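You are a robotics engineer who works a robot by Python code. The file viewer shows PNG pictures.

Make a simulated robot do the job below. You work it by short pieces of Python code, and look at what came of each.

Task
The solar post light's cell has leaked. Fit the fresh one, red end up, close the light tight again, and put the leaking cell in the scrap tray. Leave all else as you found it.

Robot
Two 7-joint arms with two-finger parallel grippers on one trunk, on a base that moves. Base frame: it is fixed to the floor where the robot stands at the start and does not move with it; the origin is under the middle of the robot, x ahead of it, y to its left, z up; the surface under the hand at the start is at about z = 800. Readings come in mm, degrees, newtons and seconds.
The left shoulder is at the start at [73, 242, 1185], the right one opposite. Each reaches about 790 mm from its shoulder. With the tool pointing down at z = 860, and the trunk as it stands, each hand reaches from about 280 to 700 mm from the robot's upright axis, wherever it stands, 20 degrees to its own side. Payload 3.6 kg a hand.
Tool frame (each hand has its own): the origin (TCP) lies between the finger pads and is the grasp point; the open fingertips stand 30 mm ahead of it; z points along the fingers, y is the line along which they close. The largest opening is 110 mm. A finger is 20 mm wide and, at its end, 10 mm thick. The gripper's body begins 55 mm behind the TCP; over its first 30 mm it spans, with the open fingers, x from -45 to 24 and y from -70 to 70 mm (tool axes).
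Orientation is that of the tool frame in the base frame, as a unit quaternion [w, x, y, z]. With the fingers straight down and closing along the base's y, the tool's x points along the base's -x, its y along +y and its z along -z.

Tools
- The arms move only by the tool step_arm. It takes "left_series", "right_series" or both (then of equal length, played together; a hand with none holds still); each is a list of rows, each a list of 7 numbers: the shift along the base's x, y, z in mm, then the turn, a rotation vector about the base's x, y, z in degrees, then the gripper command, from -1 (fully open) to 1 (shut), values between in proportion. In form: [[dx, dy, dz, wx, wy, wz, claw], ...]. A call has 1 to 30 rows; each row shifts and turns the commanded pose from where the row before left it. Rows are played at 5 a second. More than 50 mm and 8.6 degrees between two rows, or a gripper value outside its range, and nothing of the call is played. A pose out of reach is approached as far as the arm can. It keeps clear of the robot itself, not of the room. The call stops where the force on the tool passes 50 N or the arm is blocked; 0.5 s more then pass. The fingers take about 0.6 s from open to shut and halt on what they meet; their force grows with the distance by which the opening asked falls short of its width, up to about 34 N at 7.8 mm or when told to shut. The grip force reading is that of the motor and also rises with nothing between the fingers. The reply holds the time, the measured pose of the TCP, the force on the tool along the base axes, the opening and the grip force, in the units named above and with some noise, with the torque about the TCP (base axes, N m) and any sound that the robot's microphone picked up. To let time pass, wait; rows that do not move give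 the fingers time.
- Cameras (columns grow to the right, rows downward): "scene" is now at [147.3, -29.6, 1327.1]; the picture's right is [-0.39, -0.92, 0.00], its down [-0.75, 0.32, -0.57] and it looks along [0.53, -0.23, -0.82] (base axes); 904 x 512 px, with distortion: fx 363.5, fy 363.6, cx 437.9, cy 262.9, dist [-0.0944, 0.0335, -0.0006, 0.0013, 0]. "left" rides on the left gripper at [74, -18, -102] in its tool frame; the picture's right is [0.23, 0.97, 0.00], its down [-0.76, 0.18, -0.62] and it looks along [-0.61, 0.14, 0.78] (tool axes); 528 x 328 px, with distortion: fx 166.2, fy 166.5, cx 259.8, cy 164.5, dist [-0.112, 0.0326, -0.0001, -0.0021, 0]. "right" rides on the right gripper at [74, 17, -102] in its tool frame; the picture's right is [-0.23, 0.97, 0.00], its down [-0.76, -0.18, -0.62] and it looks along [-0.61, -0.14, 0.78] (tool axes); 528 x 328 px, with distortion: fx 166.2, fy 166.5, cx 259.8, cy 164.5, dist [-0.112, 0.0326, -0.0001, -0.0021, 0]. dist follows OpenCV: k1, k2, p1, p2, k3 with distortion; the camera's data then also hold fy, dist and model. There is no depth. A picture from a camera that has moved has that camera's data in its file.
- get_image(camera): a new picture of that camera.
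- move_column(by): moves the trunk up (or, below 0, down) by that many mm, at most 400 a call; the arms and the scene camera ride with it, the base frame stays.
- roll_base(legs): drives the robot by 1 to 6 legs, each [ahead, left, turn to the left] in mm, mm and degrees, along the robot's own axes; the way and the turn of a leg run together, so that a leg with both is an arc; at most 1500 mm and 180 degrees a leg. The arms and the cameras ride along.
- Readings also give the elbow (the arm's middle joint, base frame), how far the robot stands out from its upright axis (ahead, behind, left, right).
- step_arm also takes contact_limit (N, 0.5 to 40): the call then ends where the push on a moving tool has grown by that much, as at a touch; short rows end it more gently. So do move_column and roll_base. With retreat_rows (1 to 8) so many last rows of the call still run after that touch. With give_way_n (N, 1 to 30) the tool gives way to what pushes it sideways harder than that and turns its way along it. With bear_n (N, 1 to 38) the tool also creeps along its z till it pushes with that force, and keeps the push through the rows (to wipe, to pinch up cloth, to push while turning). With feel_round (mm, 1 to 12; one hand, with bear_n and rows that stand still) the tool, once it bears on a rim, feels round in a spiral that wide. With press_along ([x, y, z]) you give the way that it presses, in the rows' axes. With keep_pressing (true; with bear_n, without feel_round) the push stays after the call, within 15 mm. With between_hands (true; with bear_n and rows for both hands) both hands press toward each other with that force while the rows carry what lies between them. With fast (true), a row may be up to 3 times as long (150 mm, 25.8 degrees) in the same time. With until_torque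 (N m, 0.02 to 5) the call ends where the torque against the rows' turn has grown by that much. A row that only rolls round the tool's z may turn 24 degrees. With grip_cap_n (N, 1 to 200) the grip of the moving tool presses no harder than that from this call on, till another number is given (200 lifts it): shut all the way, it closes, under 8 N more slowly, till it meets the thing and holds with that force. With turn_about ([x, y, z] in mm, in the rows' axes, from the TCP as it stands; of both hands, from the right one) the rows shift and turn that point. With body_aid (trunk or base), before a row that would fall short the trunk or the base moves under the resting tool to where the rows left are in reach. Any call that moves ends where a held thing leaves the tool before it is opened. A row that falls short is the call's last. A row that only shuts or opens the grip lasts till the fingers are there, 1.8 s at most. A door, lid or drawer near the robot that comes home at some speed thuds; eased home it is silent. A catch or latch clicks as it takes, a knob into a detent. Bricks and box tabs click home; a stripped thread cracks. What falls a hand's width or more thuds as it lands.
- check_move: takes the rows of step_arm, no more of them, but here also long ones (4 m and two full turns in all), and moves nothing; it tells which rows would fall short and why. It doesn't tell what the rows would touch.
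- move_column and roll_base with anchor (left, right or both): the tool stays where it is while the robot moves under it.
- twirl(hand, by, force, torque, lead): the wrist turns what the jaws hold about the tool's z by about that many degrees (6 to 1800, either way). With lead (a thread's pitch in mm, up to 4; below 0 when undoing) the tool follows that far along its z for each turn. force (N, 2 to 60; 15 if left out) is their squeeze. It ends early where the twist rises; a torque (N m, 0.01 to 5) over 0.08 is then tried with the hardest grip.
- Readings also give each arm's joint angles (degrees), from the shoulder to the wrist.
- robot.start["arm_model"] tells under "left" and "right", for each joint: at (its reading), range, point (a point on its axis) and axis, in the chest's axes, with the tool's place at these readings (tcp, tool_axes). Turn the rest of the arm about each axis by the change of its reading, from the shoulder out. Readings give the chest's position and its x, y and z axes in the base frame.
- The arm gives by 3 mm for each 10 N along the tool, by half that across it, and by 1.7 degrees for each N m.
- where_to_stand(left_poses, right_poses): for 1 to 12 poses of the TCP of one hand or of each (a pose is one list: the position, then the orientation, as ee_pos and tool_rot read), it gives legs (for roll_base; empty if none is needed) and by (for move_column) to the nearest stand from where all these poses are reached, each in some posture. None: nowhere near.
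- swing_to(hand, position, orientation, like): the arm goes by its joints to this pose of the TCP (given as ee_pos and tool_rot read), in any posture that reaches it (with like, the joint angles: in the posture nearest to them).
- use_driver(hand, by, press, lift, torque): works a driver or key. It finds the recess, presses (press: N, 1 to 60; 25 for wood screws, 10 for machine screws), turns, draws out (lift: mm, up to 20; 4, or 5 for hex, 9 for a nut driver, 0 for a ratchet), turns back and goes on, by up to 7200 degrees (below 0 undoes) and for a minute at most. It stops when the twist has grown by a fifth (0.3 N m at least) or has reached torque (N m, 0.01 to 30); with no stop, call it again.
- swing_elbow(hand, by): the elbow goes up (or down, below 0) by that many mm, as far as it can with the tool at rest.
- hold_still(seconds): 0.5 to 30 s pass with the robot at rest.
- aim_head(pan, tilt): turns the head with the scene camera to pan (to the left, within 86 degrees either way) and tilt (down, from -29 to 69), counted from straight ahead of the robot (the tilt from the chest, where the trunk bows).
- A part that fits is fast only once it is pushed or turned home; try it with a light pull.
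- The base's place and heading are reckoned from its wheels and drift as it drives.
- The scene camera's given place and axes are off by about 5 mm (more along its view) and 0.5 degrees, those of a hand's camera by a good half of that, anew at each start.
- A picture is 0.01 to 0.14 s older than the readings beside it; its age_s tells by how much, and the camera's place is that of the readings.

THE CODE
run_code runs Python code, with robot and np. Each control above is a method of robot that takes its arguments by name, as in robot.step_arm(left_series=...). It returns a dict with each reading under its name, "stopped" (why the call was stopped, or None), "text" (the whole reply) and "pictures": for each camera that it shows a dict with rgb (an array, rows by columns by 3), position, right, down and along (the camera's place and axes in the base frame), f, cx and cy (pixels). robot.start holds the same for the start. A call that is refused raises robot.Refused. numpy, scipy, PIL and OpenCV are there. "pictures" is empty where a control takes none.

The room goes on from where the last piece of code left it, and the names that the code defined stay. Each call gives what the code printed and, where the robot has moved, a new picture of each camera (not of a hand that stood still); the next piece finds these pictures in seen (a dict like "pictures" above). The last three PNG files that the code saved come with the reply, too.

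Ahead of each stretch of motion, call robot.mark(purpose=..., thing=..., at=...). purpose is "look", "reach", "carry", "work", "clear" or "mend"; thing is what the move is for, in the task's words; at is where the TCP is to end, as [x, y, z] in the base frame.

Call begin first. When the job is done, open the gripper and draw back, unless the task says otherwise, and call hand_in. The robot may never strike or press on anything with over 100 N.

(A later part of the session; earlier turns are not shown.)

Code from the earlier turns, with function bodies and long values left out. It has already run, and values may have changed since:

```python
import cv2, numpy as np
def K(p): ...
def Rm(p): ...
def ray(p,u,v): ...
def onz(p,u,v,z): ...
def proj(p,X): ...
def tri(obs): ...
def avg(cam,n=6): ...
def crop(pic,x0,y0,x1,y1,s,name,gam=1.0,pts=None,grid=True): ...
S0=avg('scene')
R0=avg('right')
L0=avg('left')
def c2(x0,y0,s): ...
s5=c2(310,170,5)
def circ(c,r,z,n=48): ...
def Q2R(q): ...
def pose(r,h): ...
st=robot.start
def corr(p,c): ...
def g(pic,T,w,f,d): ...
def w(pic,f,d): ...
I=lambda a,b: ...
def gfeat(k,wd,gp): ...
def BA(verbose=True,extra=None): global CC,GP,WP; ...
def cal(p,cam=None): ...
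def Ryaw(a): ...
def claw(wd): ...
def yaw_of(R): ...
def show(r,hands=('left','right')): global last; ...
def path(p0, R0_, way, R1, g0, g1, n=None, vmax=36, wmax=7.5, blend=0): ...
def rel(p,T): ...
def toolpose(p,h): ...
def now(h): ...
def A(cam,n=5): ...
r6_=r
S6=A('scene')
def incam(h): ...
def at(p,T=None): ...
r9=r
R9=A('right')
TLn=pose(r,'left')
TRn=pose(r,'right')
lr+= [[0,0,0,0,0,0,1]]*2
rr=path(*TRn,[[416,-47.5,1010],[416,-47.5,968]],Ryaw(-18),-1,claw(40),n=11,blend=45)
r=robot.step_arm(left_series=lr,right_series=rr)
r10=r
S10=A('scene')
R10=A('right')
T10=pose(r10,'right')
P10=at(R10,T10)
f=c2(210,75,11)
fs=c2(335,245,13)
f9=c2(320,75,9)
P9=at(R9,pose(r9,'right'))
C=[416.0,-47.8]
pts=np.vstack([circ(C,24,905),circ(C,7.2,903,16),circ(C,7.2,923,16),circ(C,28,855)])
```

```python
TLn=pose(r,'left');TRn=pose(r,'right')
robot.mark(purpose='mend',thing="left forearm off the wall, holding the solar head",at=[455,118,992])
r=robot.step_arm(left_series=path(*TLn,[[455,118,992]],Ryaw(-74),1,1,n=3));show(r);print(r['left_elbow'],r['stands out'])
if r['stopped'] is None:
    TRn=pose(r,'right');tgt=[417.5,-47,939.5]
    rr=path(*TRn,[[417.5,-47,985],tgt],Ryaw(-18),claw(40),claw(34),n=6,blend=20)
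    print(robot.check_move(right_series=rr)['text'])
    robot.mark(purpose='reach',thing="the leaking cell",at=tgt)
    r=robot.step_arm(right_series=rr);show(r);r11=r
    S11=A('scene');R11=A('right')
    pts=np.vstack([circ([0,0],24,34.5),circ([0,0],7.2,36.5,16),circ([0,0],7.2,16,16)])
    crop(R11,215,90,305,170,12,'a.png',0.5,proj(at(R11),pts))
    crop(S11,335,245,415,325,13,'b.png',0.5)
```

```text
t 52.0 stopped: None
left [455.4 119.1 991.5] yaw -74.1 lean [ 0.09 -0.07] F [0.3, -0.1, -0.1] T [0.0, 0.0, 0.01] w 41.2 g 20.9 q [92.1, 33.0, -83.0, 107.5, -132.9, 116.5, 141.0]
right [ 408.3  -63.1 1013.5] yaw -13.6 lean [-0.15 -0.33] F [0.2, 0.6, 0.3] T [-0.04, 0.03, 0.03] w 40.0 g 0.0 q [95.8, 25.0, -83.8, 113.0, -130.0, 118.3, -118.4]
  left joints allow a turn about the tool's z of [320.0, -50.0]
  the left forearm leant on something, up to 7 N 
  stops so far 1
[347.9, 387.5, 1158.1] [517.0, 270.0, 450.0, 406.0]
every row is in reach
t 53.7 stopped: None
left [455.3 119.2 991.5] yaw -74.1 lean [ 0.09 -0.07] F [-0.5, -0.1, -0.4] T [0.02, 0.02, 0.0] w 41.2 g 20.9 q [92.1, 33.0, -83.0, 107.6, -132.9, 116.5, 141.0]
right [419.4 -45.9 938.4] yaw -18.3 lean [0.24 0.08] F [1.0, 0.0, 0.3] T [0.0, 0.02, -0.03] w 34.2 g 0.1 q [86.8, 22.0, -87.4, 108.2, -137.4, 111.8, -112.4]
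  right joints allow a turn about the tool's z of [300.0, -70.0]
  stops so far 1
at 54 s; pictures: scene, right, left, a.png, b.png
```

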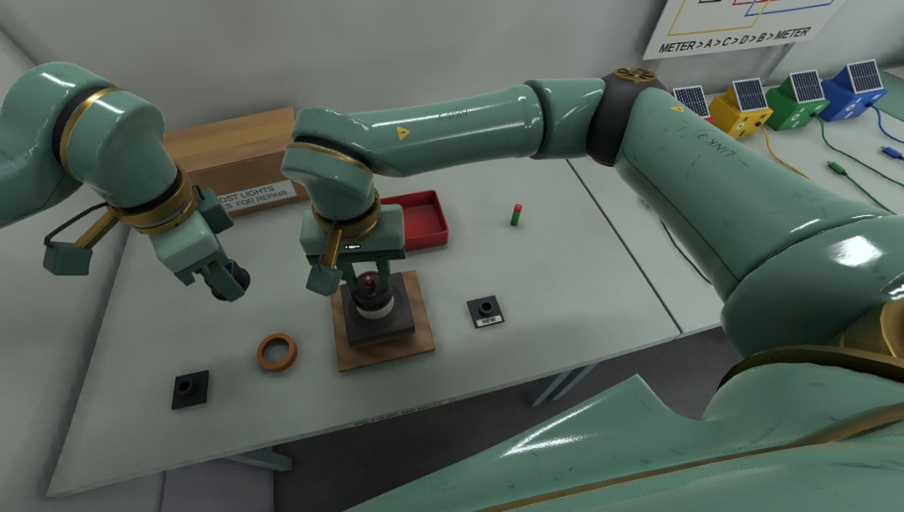

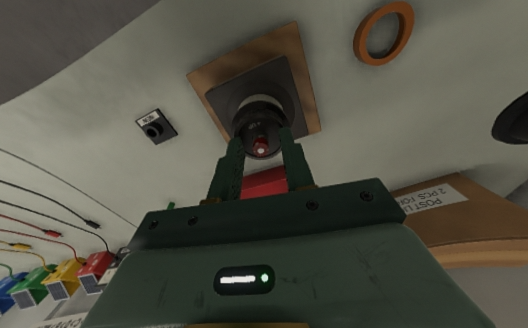

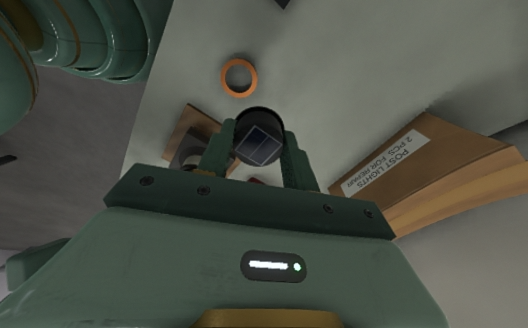

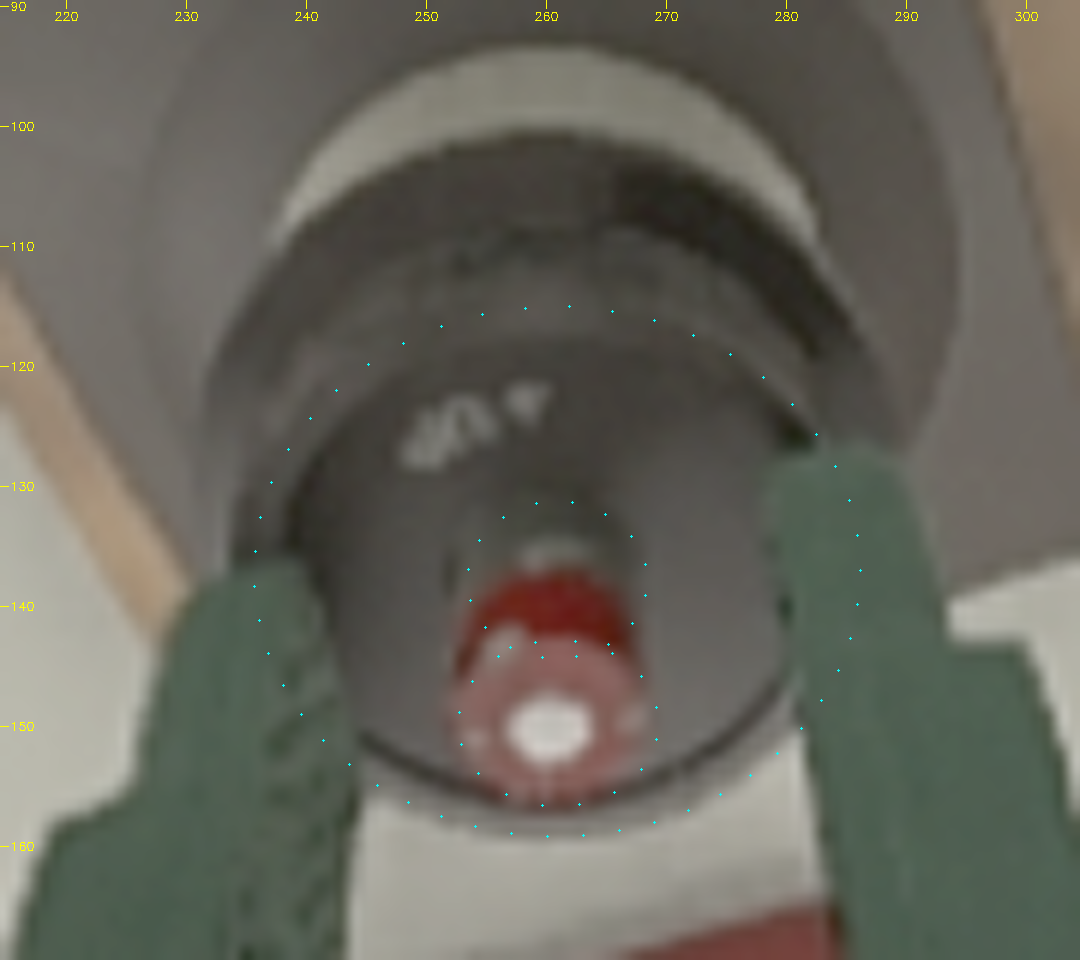

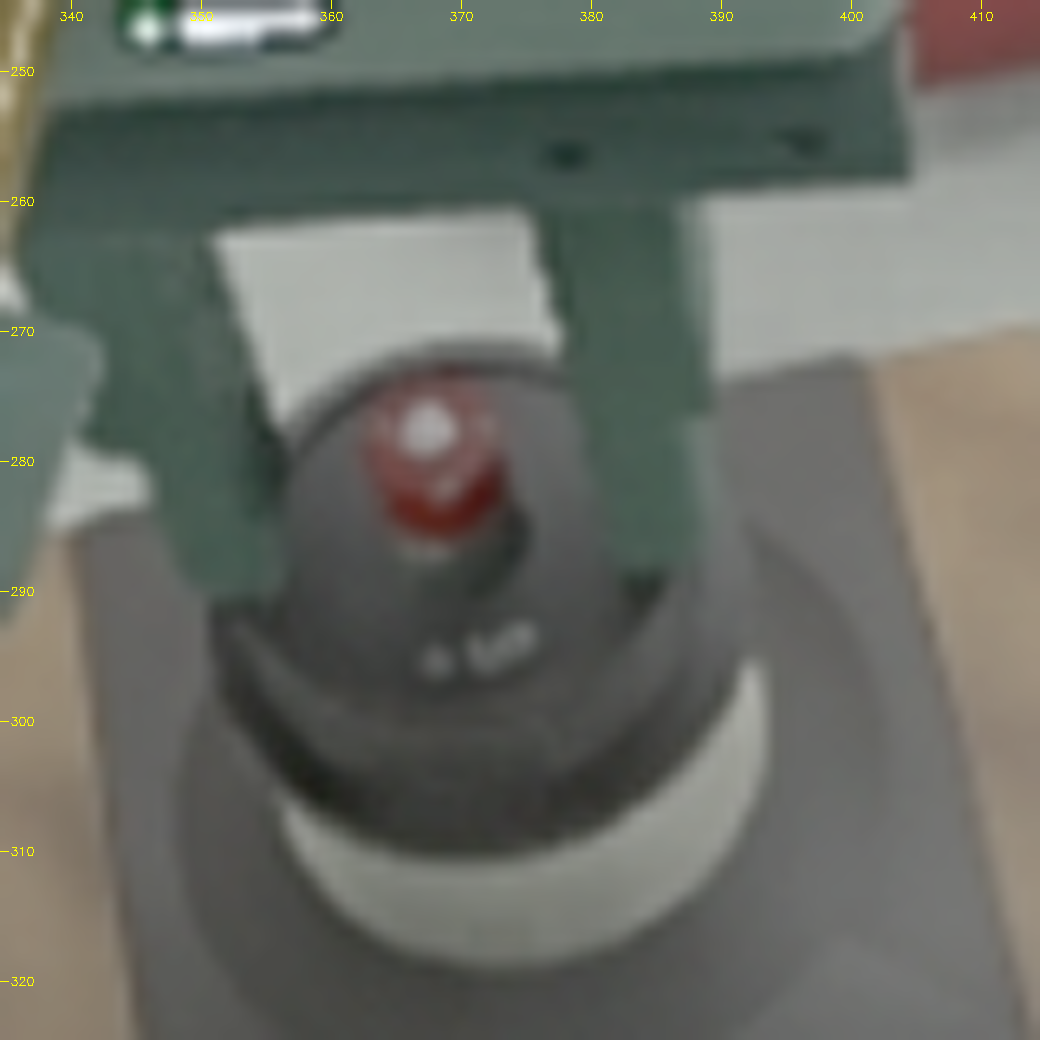

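```python
robot.mark(purpose='reach',thing="the leaking cell",at=[419.3,-46.2,938.4])
r=robot.step_arm(right_series=[[0,0,0,0,0,0,1]]);show(r,['right']);r12=r
R12=A('right');S12=A('scene')
robot.mark(purpose='work',thing="pull the leaking cell out",at=[419.3,-46.2,985])
r=robot.step_arm(right_series=[[0,0,d,0,0,0,1] for d in (2,3,4,5,5,5,5,5,5,5,3)],contact_limit=18);show(r,['right']);r13=r
R13=A('right');S13=A('scene')
crop(R13,215,80,305,170,12,'a.png',0.5)
crop(S13,325,225,425,325,11,'b.png',0.5)
crop(R12,215,90,305,170,12,'c.png',0.5,proj(at(R12),pts))
```

```text
t 54.2 stopped: None
right [417.8 -46.9 938.5] yaw -18.3 lean [0.24 0.08] F [0.2, 1.0, 0.2] T [0.0, 0.01, 0.02] w 12.8 g 33.6 q [86.8, 22.0, -87.4, 108.0, -137.4, 111.7, -112.5]
  left_mean force [0.13, 0.35, -0.18]
  right_mean force [-0.09, 0.03, -0.3]
  right joints allow a turn about the tool's z of [300.0, -70.0]
  stops so far 1
t 56.8 stopped: None
right [417.1 -46.3 986.3] yaw -18.3 lean [0.13 0.09] F [0.6, -0.9, 0.2] T [-0.02, 0.02, 0.03] w 12.7 g 33.7 q [92.6, 22.1, -85.1, 109.6, -132.9, 115.7, -113.1]
  right joints allow a turn about the tool's z of [300.0, -70.0]
  stops so far 1
at 57 s; pictures: scene, right, a.png, b.png, c.png
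```

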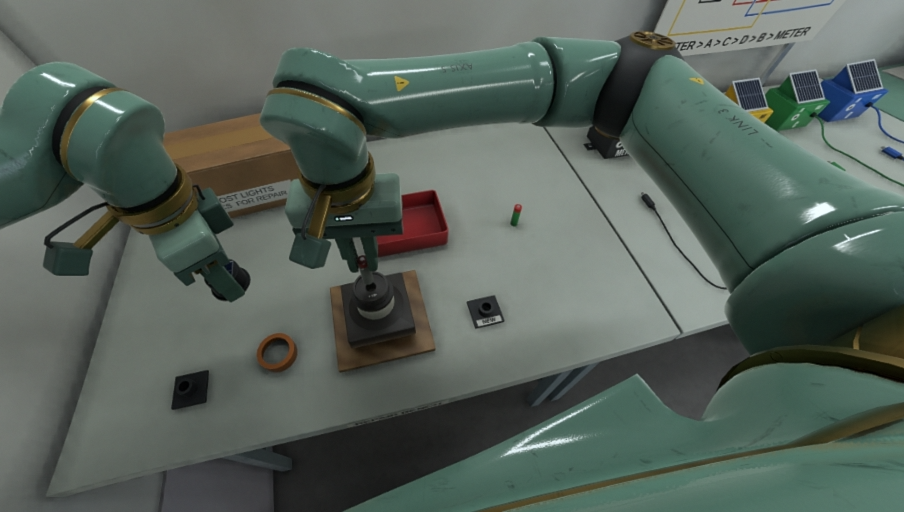

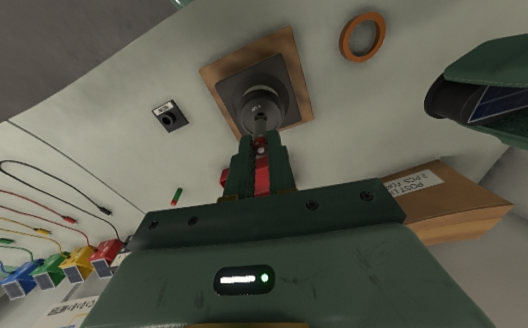

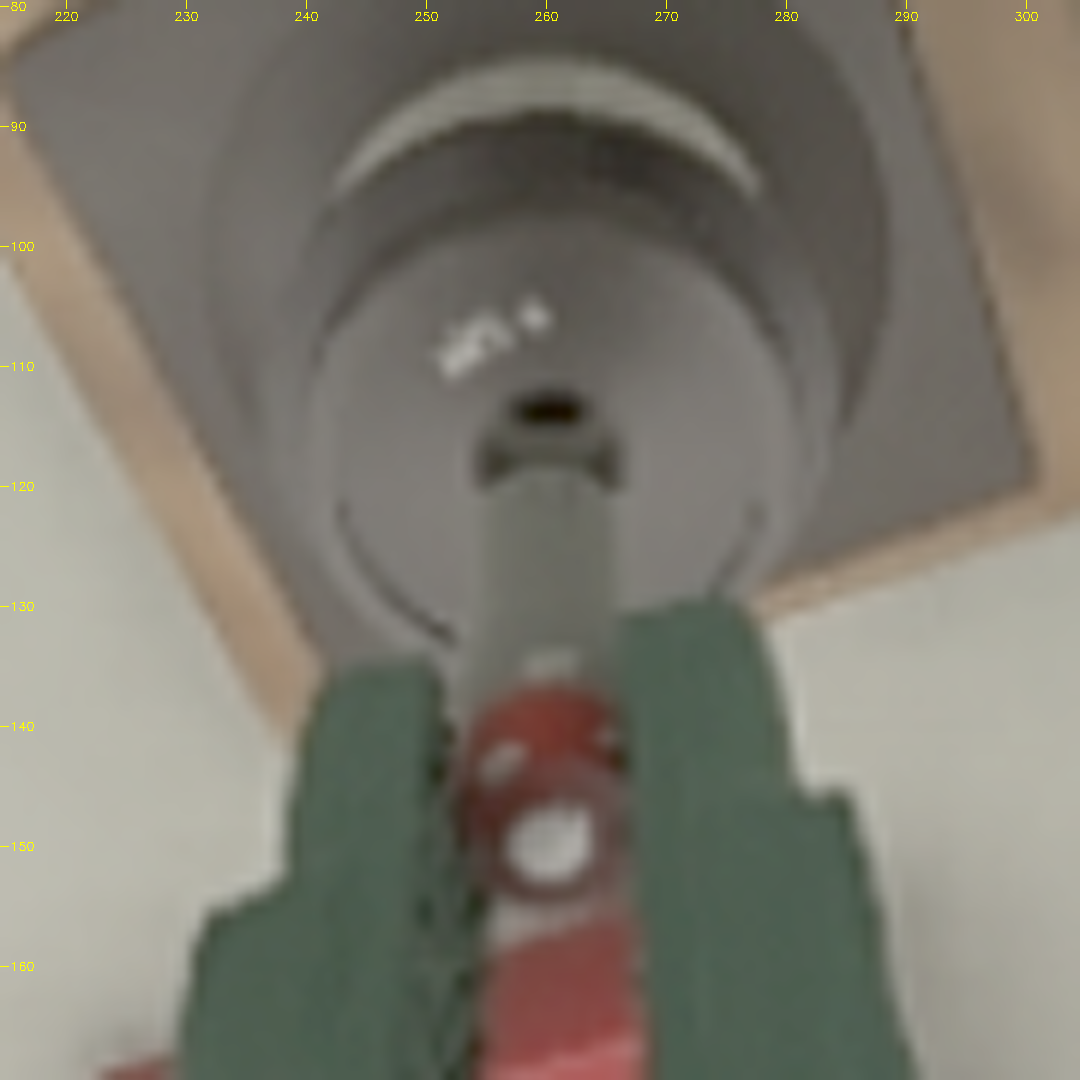

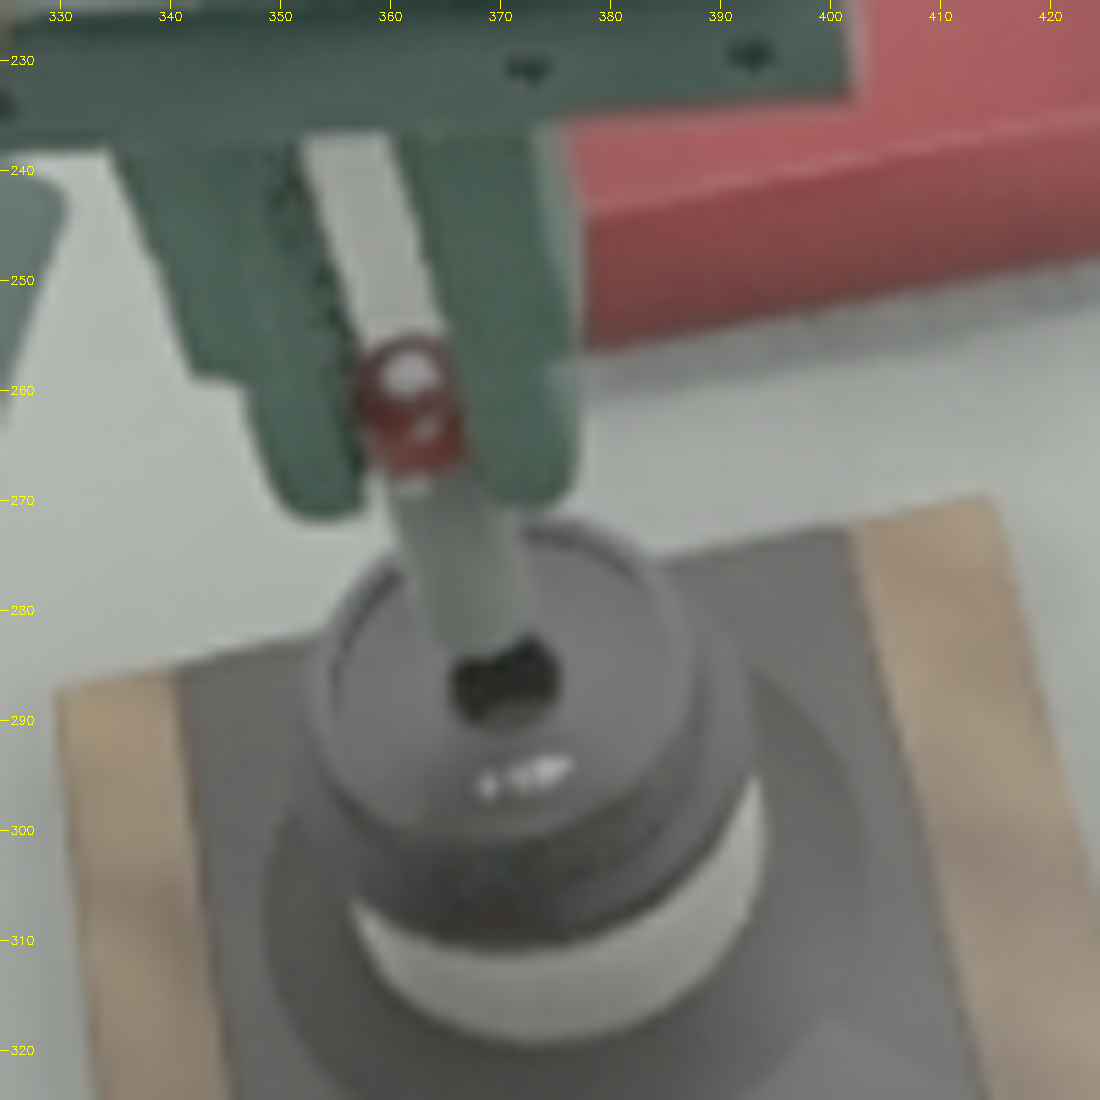

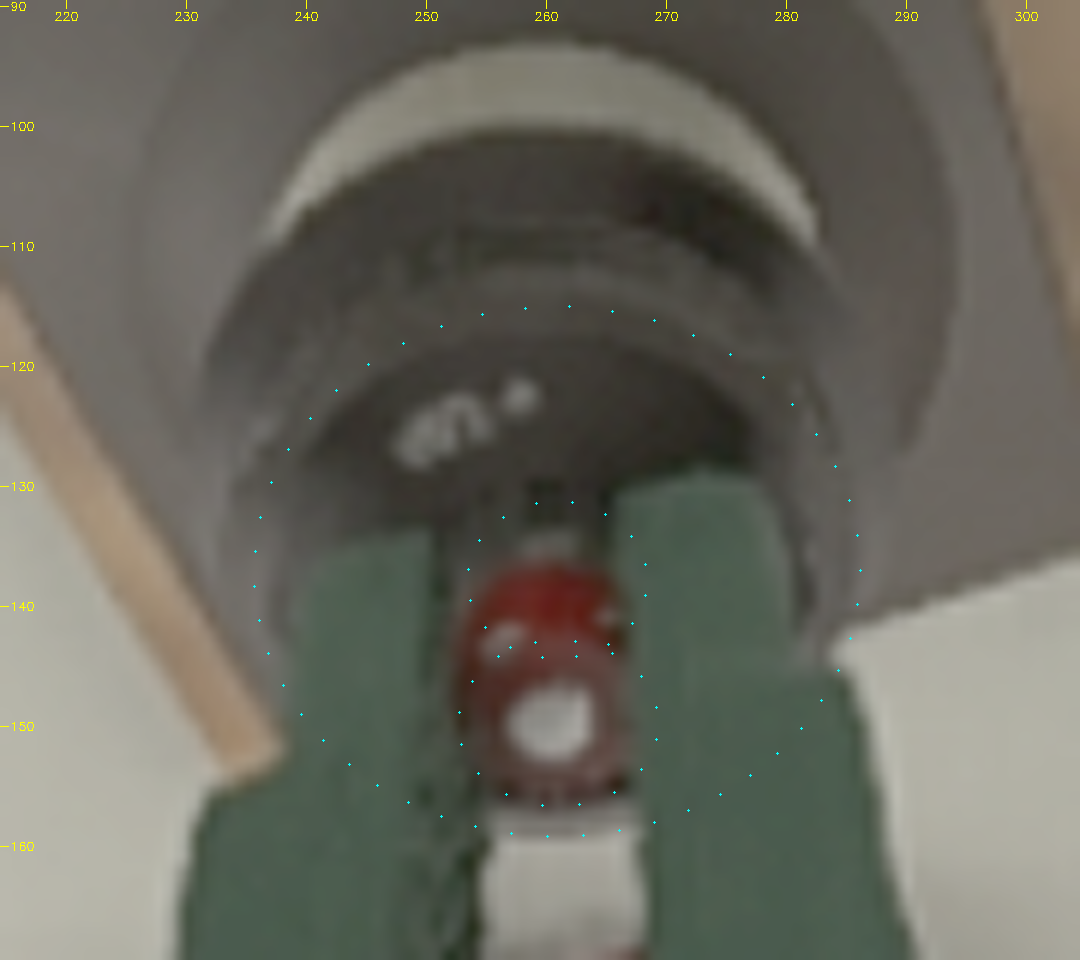

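```python
cs=[onz(cal(S0),*s5(*a),834) for a in [(690,295),(283,378),(249,165),(622,98)]];TC=np.mean(cs,0);print(np.array(cs),TC)
T=pose(r,'right')
rr=path(*T,[[TC[0],TC[1],990],[TC[0],TC[1],875]],Ryaw(-18),1,1,blend=75)
print(len(rr),robot.check_move(right_series=rr)['text'])
robot.mark(purpose='carry',thing="the leaking cell",at=[TC[0],TC[1],866])
r=robot.step_arm(right_series=rr);show(r,['right'])
if r['stopped'] is None:
    r=robot.step_arm(right_series=[[0,0,-1.5,0,0,0,1]]*10,contact_limit=2.5);show(r,['right']);r14=r
R14=A('right');S14=A('scene')
crop(R14,160,40,360,200,6,'a.png',0.7)
crop(S14,350,160,540,280,6,'b.png',0.7)
```

```text
[[ 520.57 -214.72  834.  ]
 [ 542.91  -68.68  834.  ]
 [ 646.82  -86.57  834.  ]
 [ 622.85 -231.66  834.  ]] [ 583.29 -150.41  834.  ]
12 every row is in reach
t 60.3 stopped: None
right [ 581.4 -150.3  876.3] yaw -17.8 lean [-0.02 -0.11] F [0.1, -0.3, -0.4] T [0.01, 0.02, -0.01] w 12.7 g 34.1 q [84.5, 22.6, -88.6, 67.9, -130.5, 97.9, -146.1]
  right joints allow a turn about the tool's z of [330.0, -30.0]
  stops so far 1
t 62.5 stopped: stopped in row 8 (right hand): the force on the tool changed by as much as was asked; the commanded pose now lies on the row's line, as far along as the tool got
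right [ 583.2 -152.4  867.5] yaw -17.8 lean [-0.02 -0.11] F [-0.3, -0.1, 0.1] T [-0.02, -0.03, 0.05] w 12.7 g 34.1 q [83.7, 22.2, -88.7, 66.8, -130.5, 96.8, -146.3]
  right joints allow a turn about the tool's z of [330.0, -30.0]
  stops so far 1
  stopped in row 8 (right hand) the force on the tool changed by as much as was asked; the commanded pose now lies on the row's line, as far along as the tool got
at 62 s; pictures: scene, right, a.png, b.png
```

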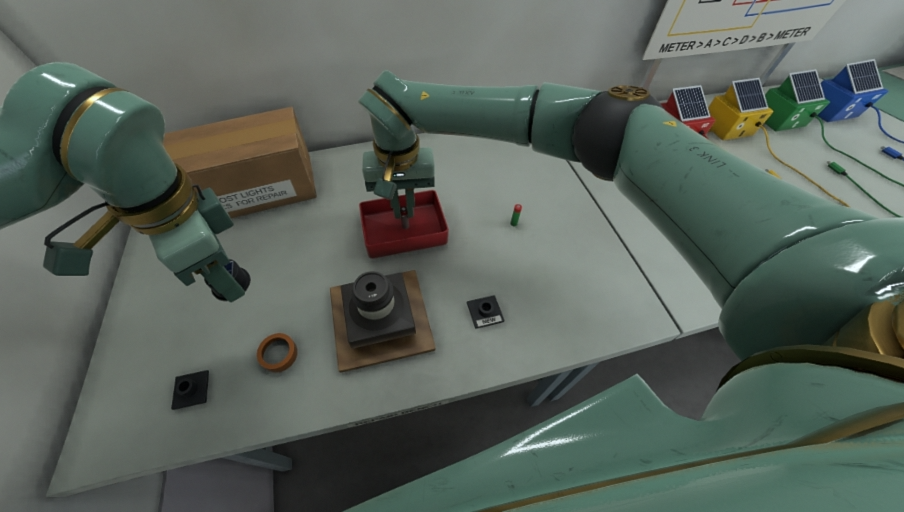

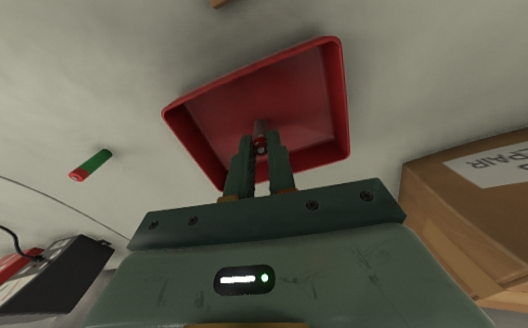

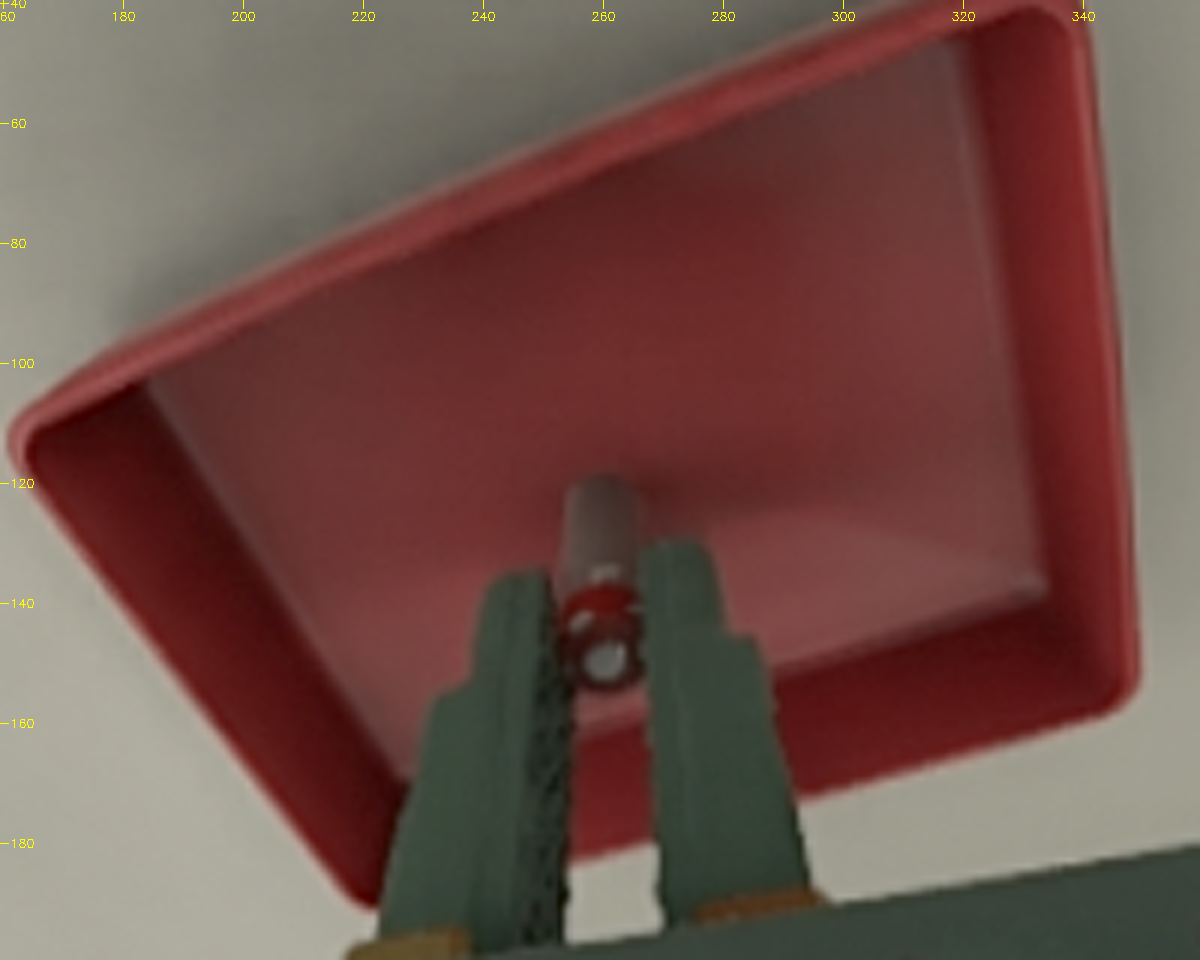

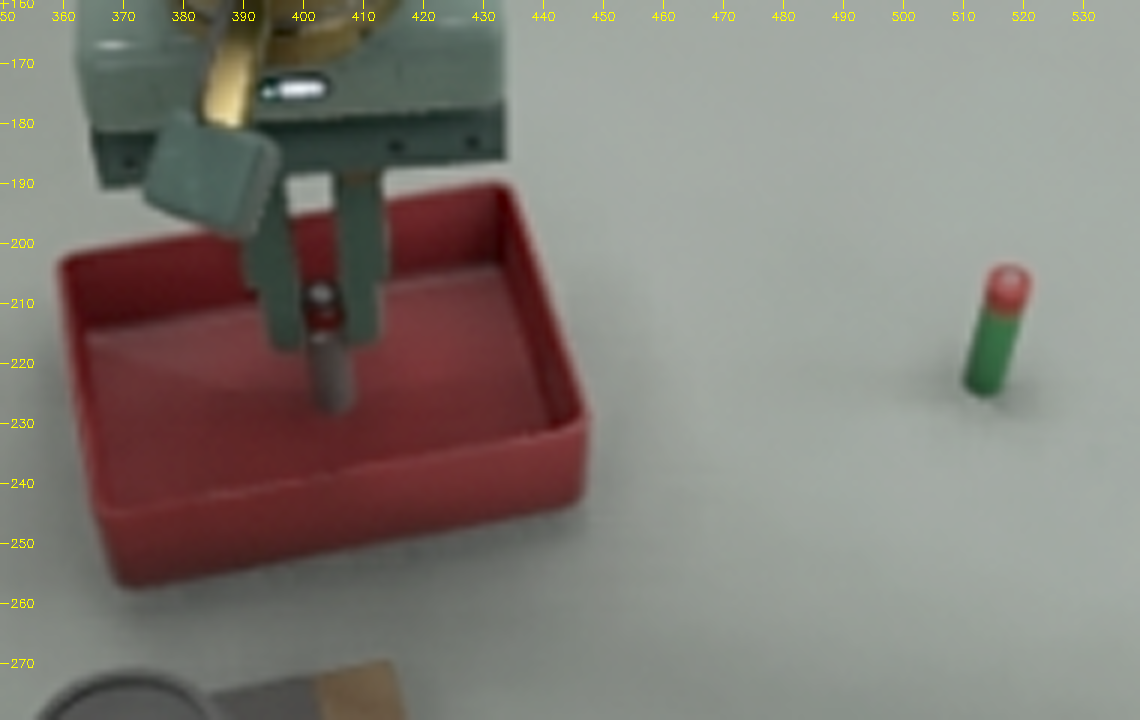

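```python
print(tri([(cal(S0),517.9,205.6),(cal(R0),226.3,168.9),(at(R14,pose(r14,'right')),74.5,177.5),(at(R10,T10),176.3,190.3)]))
T=(np.array([582.4,-151.2,867.3]),pose(r,'right')[1])
robot.mark(purpose='clear',thing="the leaking cell",at=list(T[0]))
r=robot.step_arm(right_series=[[0,0,0,0,0,0,claw(36)]])
tgt=[508.6,-351.3,895]
rr=path(*T,[[582.4,-151.2,930],[508.6,-351.3,930],tgt],Ryaw(-18),claw(36),claw(36),blend=30)
print(len(rr),robot.check_move(right_series=rr)['text'])
robot.mark(purpose='reach',thing="the fresh cell",at=tgt)
r=robot.step_arm(right_series=rr);show(r,['right']);r15=r
R15=A('right');S15=A('scene')
pts=np.vstack([circ([0,0],7.1,47,16),circ([0,0],7.1,96,16)])
crop(R15,225,90,295,160,15,'a.png',0.7,proj(at(R15),pts))
crop(S15,350,140,570,280,5,'b.png',0.7)
```

```text
(array([ 508.76, -351.02,  848.72]), [array([-0.2, -0. ]), array([0.1, 0.2]), array([0.6, 0.4]), array([-0.5, -0.4])])
13 every row is in reach
t 66.2 stopped: None
right [ 507.1 -352.6  894.6] yaw -18.3 lean [ 0.11 -0.02] F [0.2, -0.8, -0.2] T [-0.01, -0.03, -0.01] w 35.7 g 0.1 q [84.9, 57.5, -89.4, 91.5, -126.3, 95.1, -155.8]
  right joints allow a turn about the tool's z of [350.0, -20.0]
  stops so far 1
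at 66 s; pictures: scene, right, a.png, b.png
```

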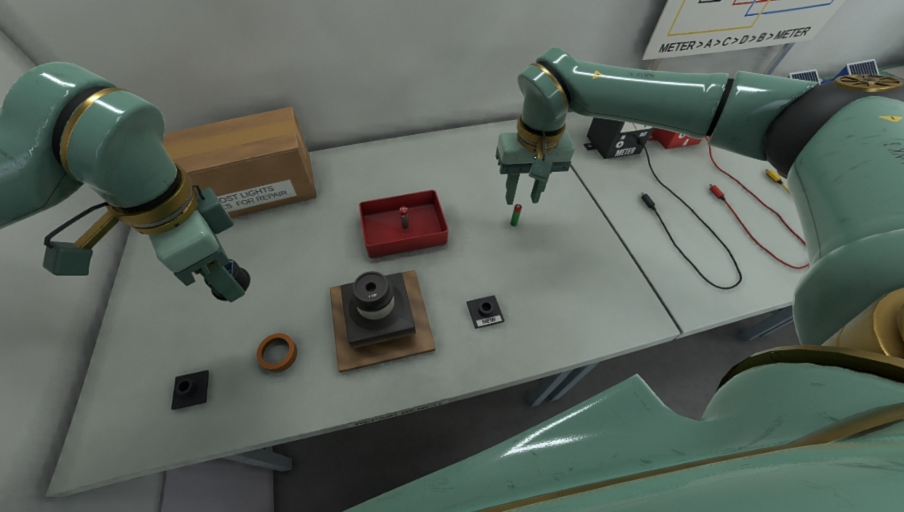

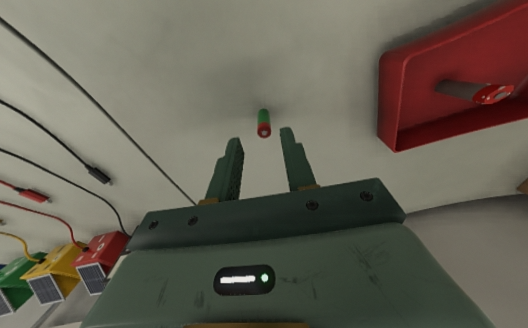

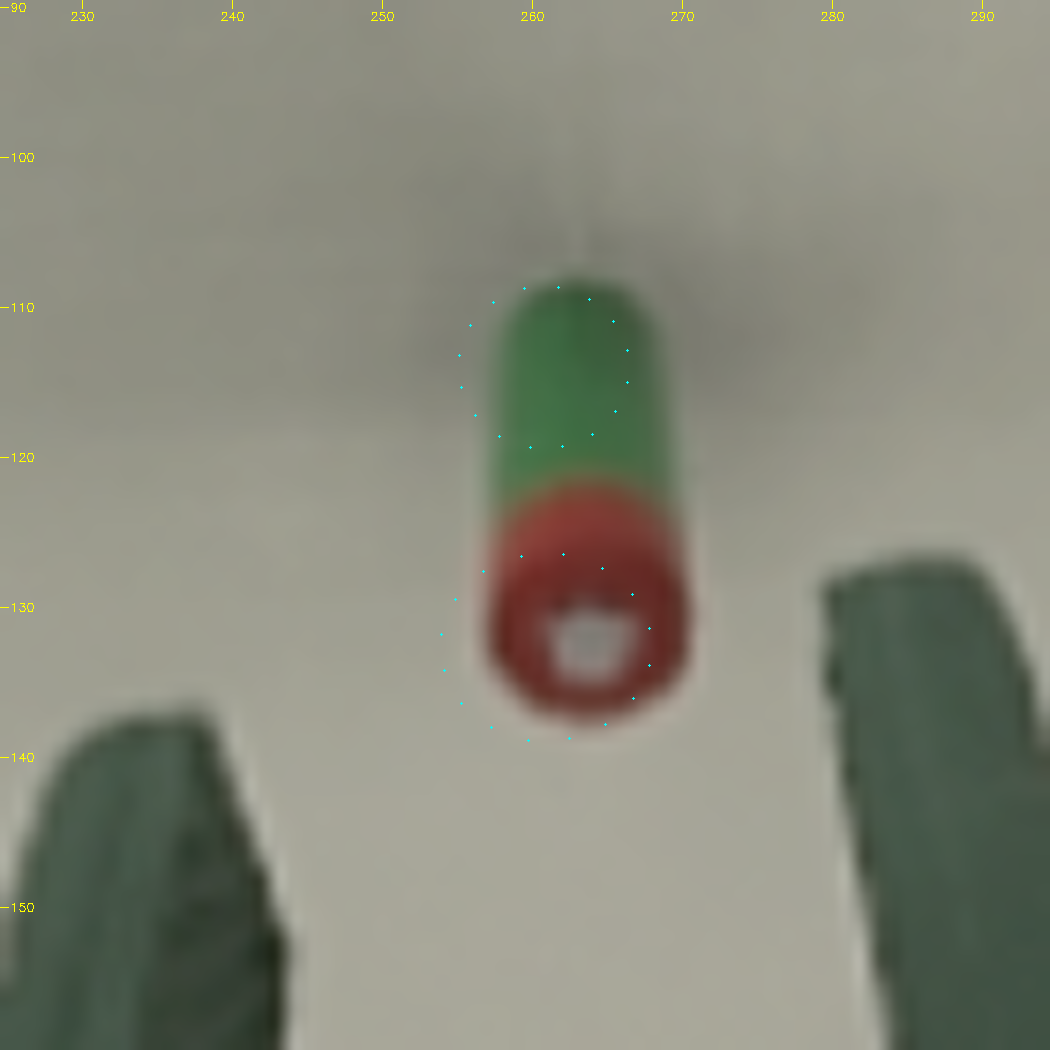

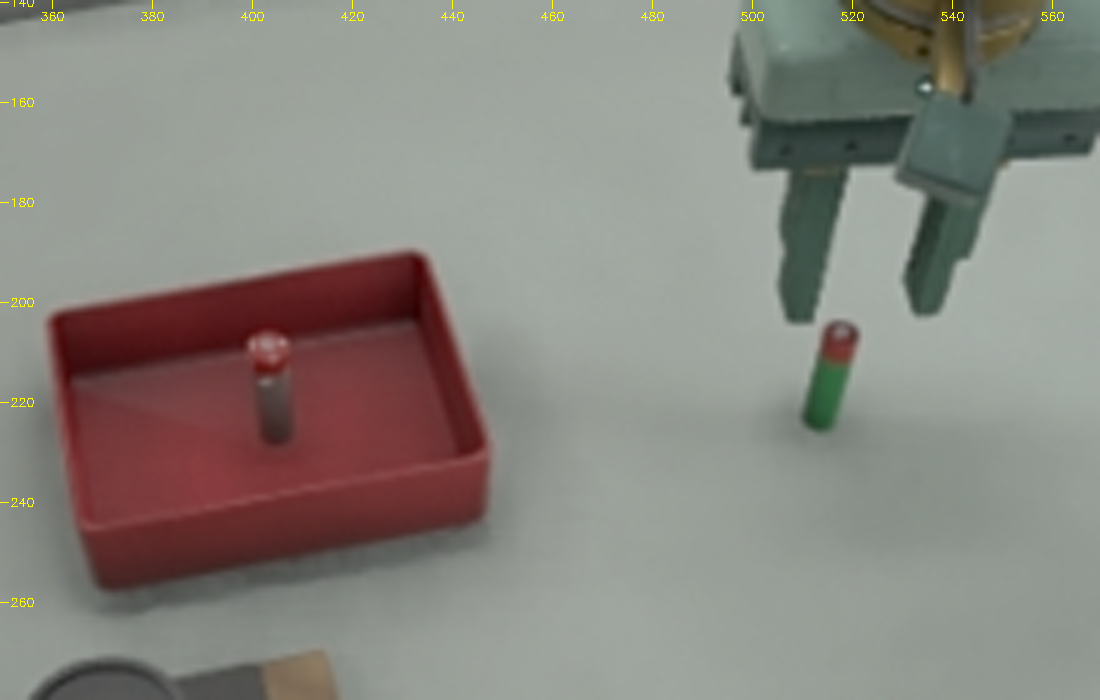

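```python
ref=onz(at(R13),260.3,149.8,14.5);cur=onz(at(R15),263.8,132.5,45.3);print(ref,cur)
T=pose(r,'right');d=Ryaw(-18.2)@(cur-np.array([0.3,ref[1],14.5]));print(d)
robot.mark(purpose='reach',thing="the fresh cell",at=list(T[0]+d))
rr=path(*T,[T[0]+d*[1,1,.4],T[0]+d],T[1],claw(36),claw(26),n=4,blend=8)
r=robot.step_arm(right_series=rr);show(r,['right']);r16=r
R16=A('right');S16=A('scene')
cellpts=np.vstack([circ([0,0],7.1,16,16),circ([0,0],7.1,65,16)])
crop(R16,225,100,295,170,15,'a.png',0.7,proj(at(R16),cellpts))
crop(R13,225,100,295,170,15,'b.png',0.7,proj(at(R16),cellpts))
```

```text
[ 1.32 -0.33 14.5 ] [ 0.58  3.1  45.3 ]
[  0.81   3.35 -30.8 ]
t 67.2 stopped: None
right [ 509.3 -348.1  862. ] yaw -18.3 lean [-0.13 -0.09] F [0.4, -0.4, 0.6] T [-0.04, 0.02, -0.04] w 25.7 g 0.0 q [81.3, 55.8, -89.6, 89.3, -126.6, 91.0, -154.1]
  right joints allow a turn about the tool's z of [350.0, -20.0]
  stops so far 1
at 67 s; pictures: scene, right, a.png, b.png
```

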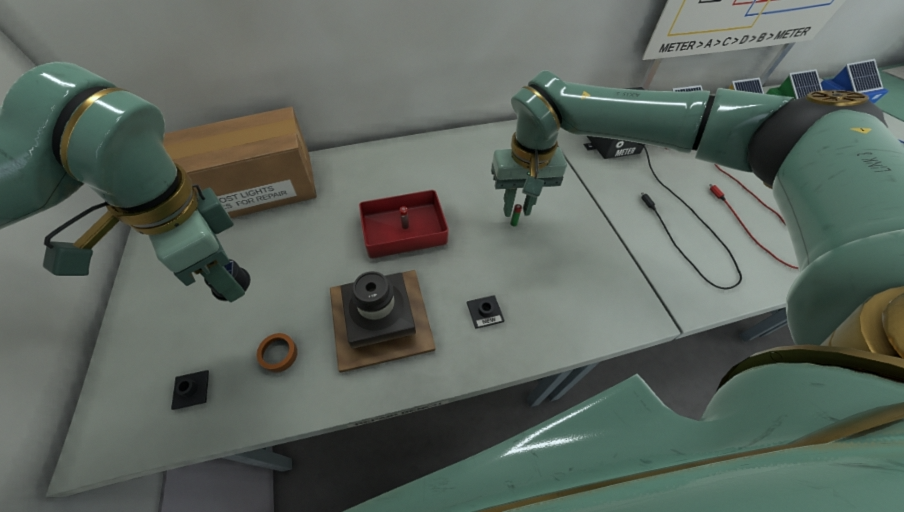

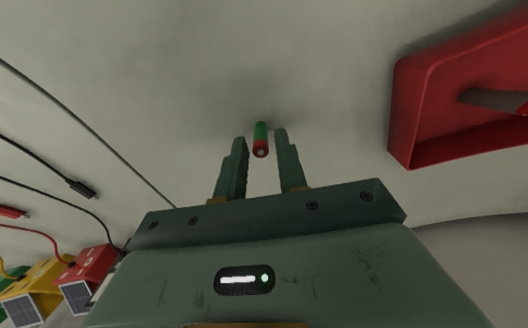

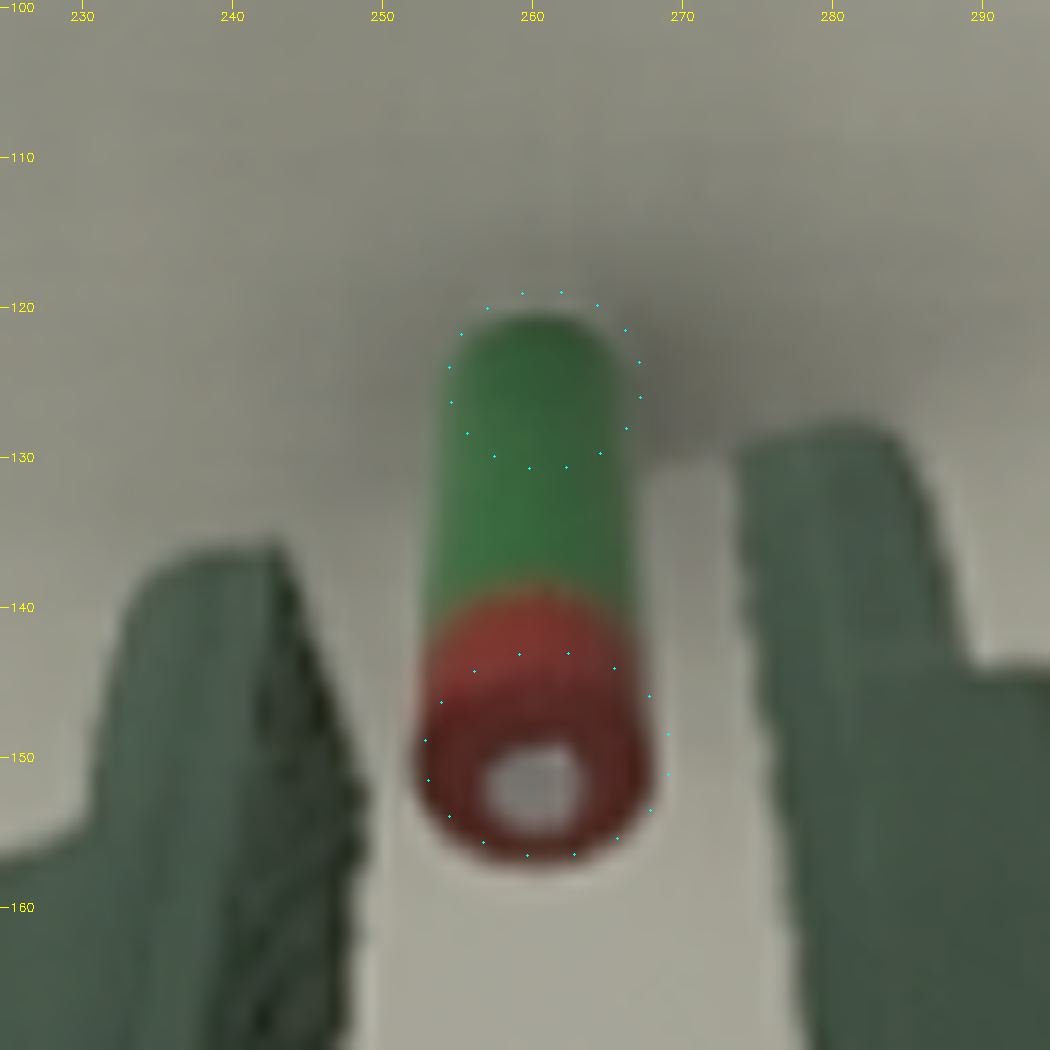

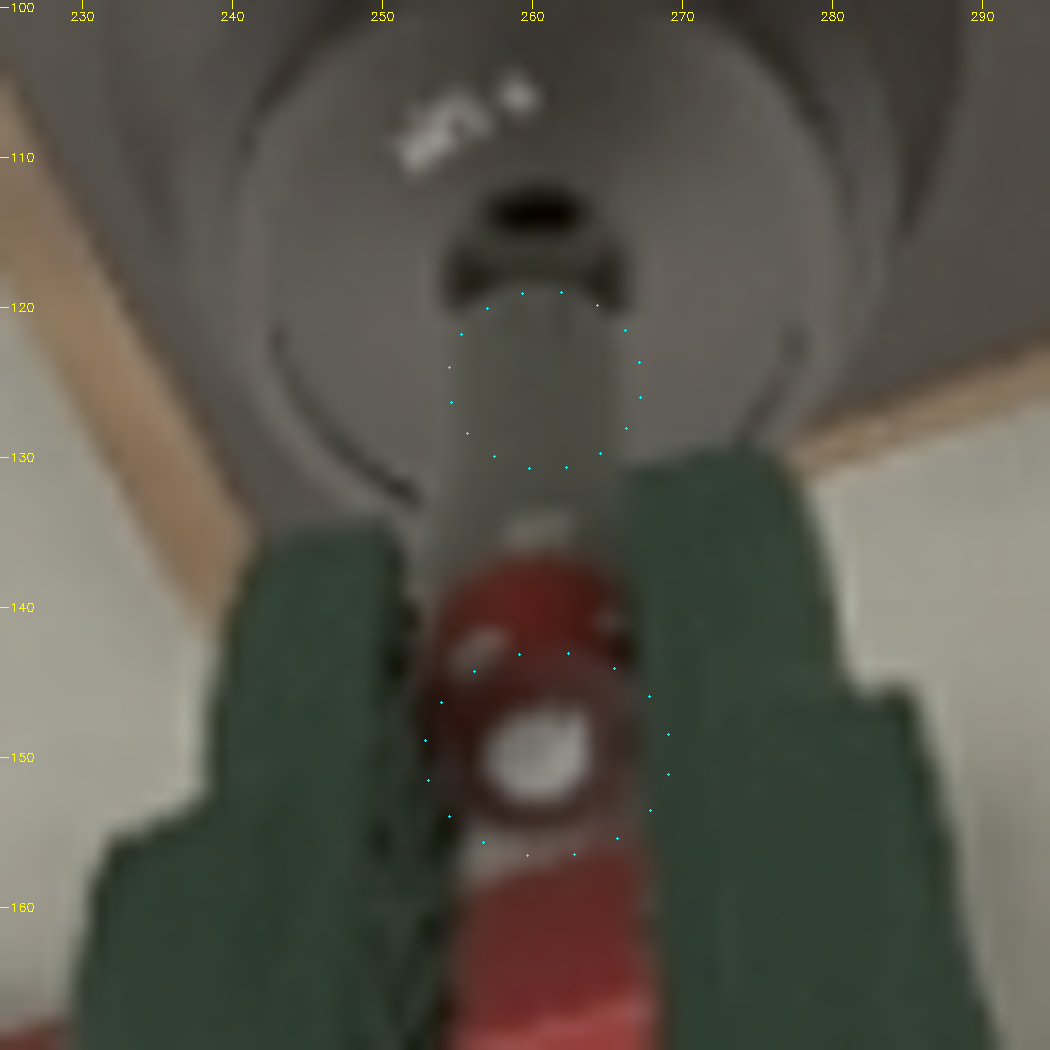

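```python
robot.mark(purpose='reach',thing="the fresh cell",at=[508.6,-348.7,862.8])
r=robot.step_arm(right_series=[[0,0,0,0,0,0,1]]);show(r,['right']);r17=r
R17=A('right')
if 11<r['right_width']<15:
    p0=np.mean([pose(r,'right')[0],pose(r16,'right')[0],pose(r15,'right')[0]+d],0);print(p0)
    tgt=[416.4,-45.8,975.5]
    rr=path(p0,Ryaw(-18.3),[[p0[0],p0[1],930],[440,-125,1005],[tgt[0],tgt[1],1005],tgt],Ryaw(-18.3),1,1,blend=40)
    print(len(rr),robot.check_move(right_series=rr)['text'])
    robot.mark(purpose='carry',thing="the fresh cell",at=tgt)
    r=robot.step_arm(right_series=rr);show(r);r18=r
    R18=A('right');S18=A('scene')
    crop(R18,225,90,295,160,15,'a.png',0.6)
    crop(S18,335,245,415,325,13,'b.png',0.5)
    crop(R17,225,90,295,160,15,'c.png',0.6)
```

```text
t 67.8 stopped: None
right [ 509.7 -348.3  862.2] yaw -18.3 lean [-0.13 -0.09] F [-0.2, -0.5, 2.3] T [-0.06, 0.0, 0.0] w 12.6 g 34.0 q [81.3, 55.7, -89.6, 89.1, -126.5, 91.0, -154.2]
  left_mean force [0.06, 0.17, 0.09]
  right_mean force [-0.22, -0.46, 0.92]
  right joints allow a turn about the tool's z of [350.0, -20.0]
  stops so far 1
[ 508.97 -348.55  862.67]
17 every row is in reach
t 71.5 stopped: None
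left [455.1 119.2 991.6] yaw -74.1 lean [ 0.09 -0.07] F [-1.1, -0.4, -0.2] T [-0.03, 0.0, -0.01] w 41.2 g 20.9 q [92.0, 33.0, -83.0, 107.5, -132.9, 116.4, 141.0]
right [415.9 -46.5 976.4] yaw -18.3 lean [-0.13 -0.09] F [0.6, 0.3, -0.1] T [0.0, -0.01, 0.0] w 12.6 g 34.0 q [91.3, 22.1, -85.7, 109.1, -133.6, 114.8, -113.2]
  right joints allow a turn about the tool's z of [300.0, -70.0]
  stops so far 1
at 72 s; pictures: scene, right, a.png, b.png, c.png
```

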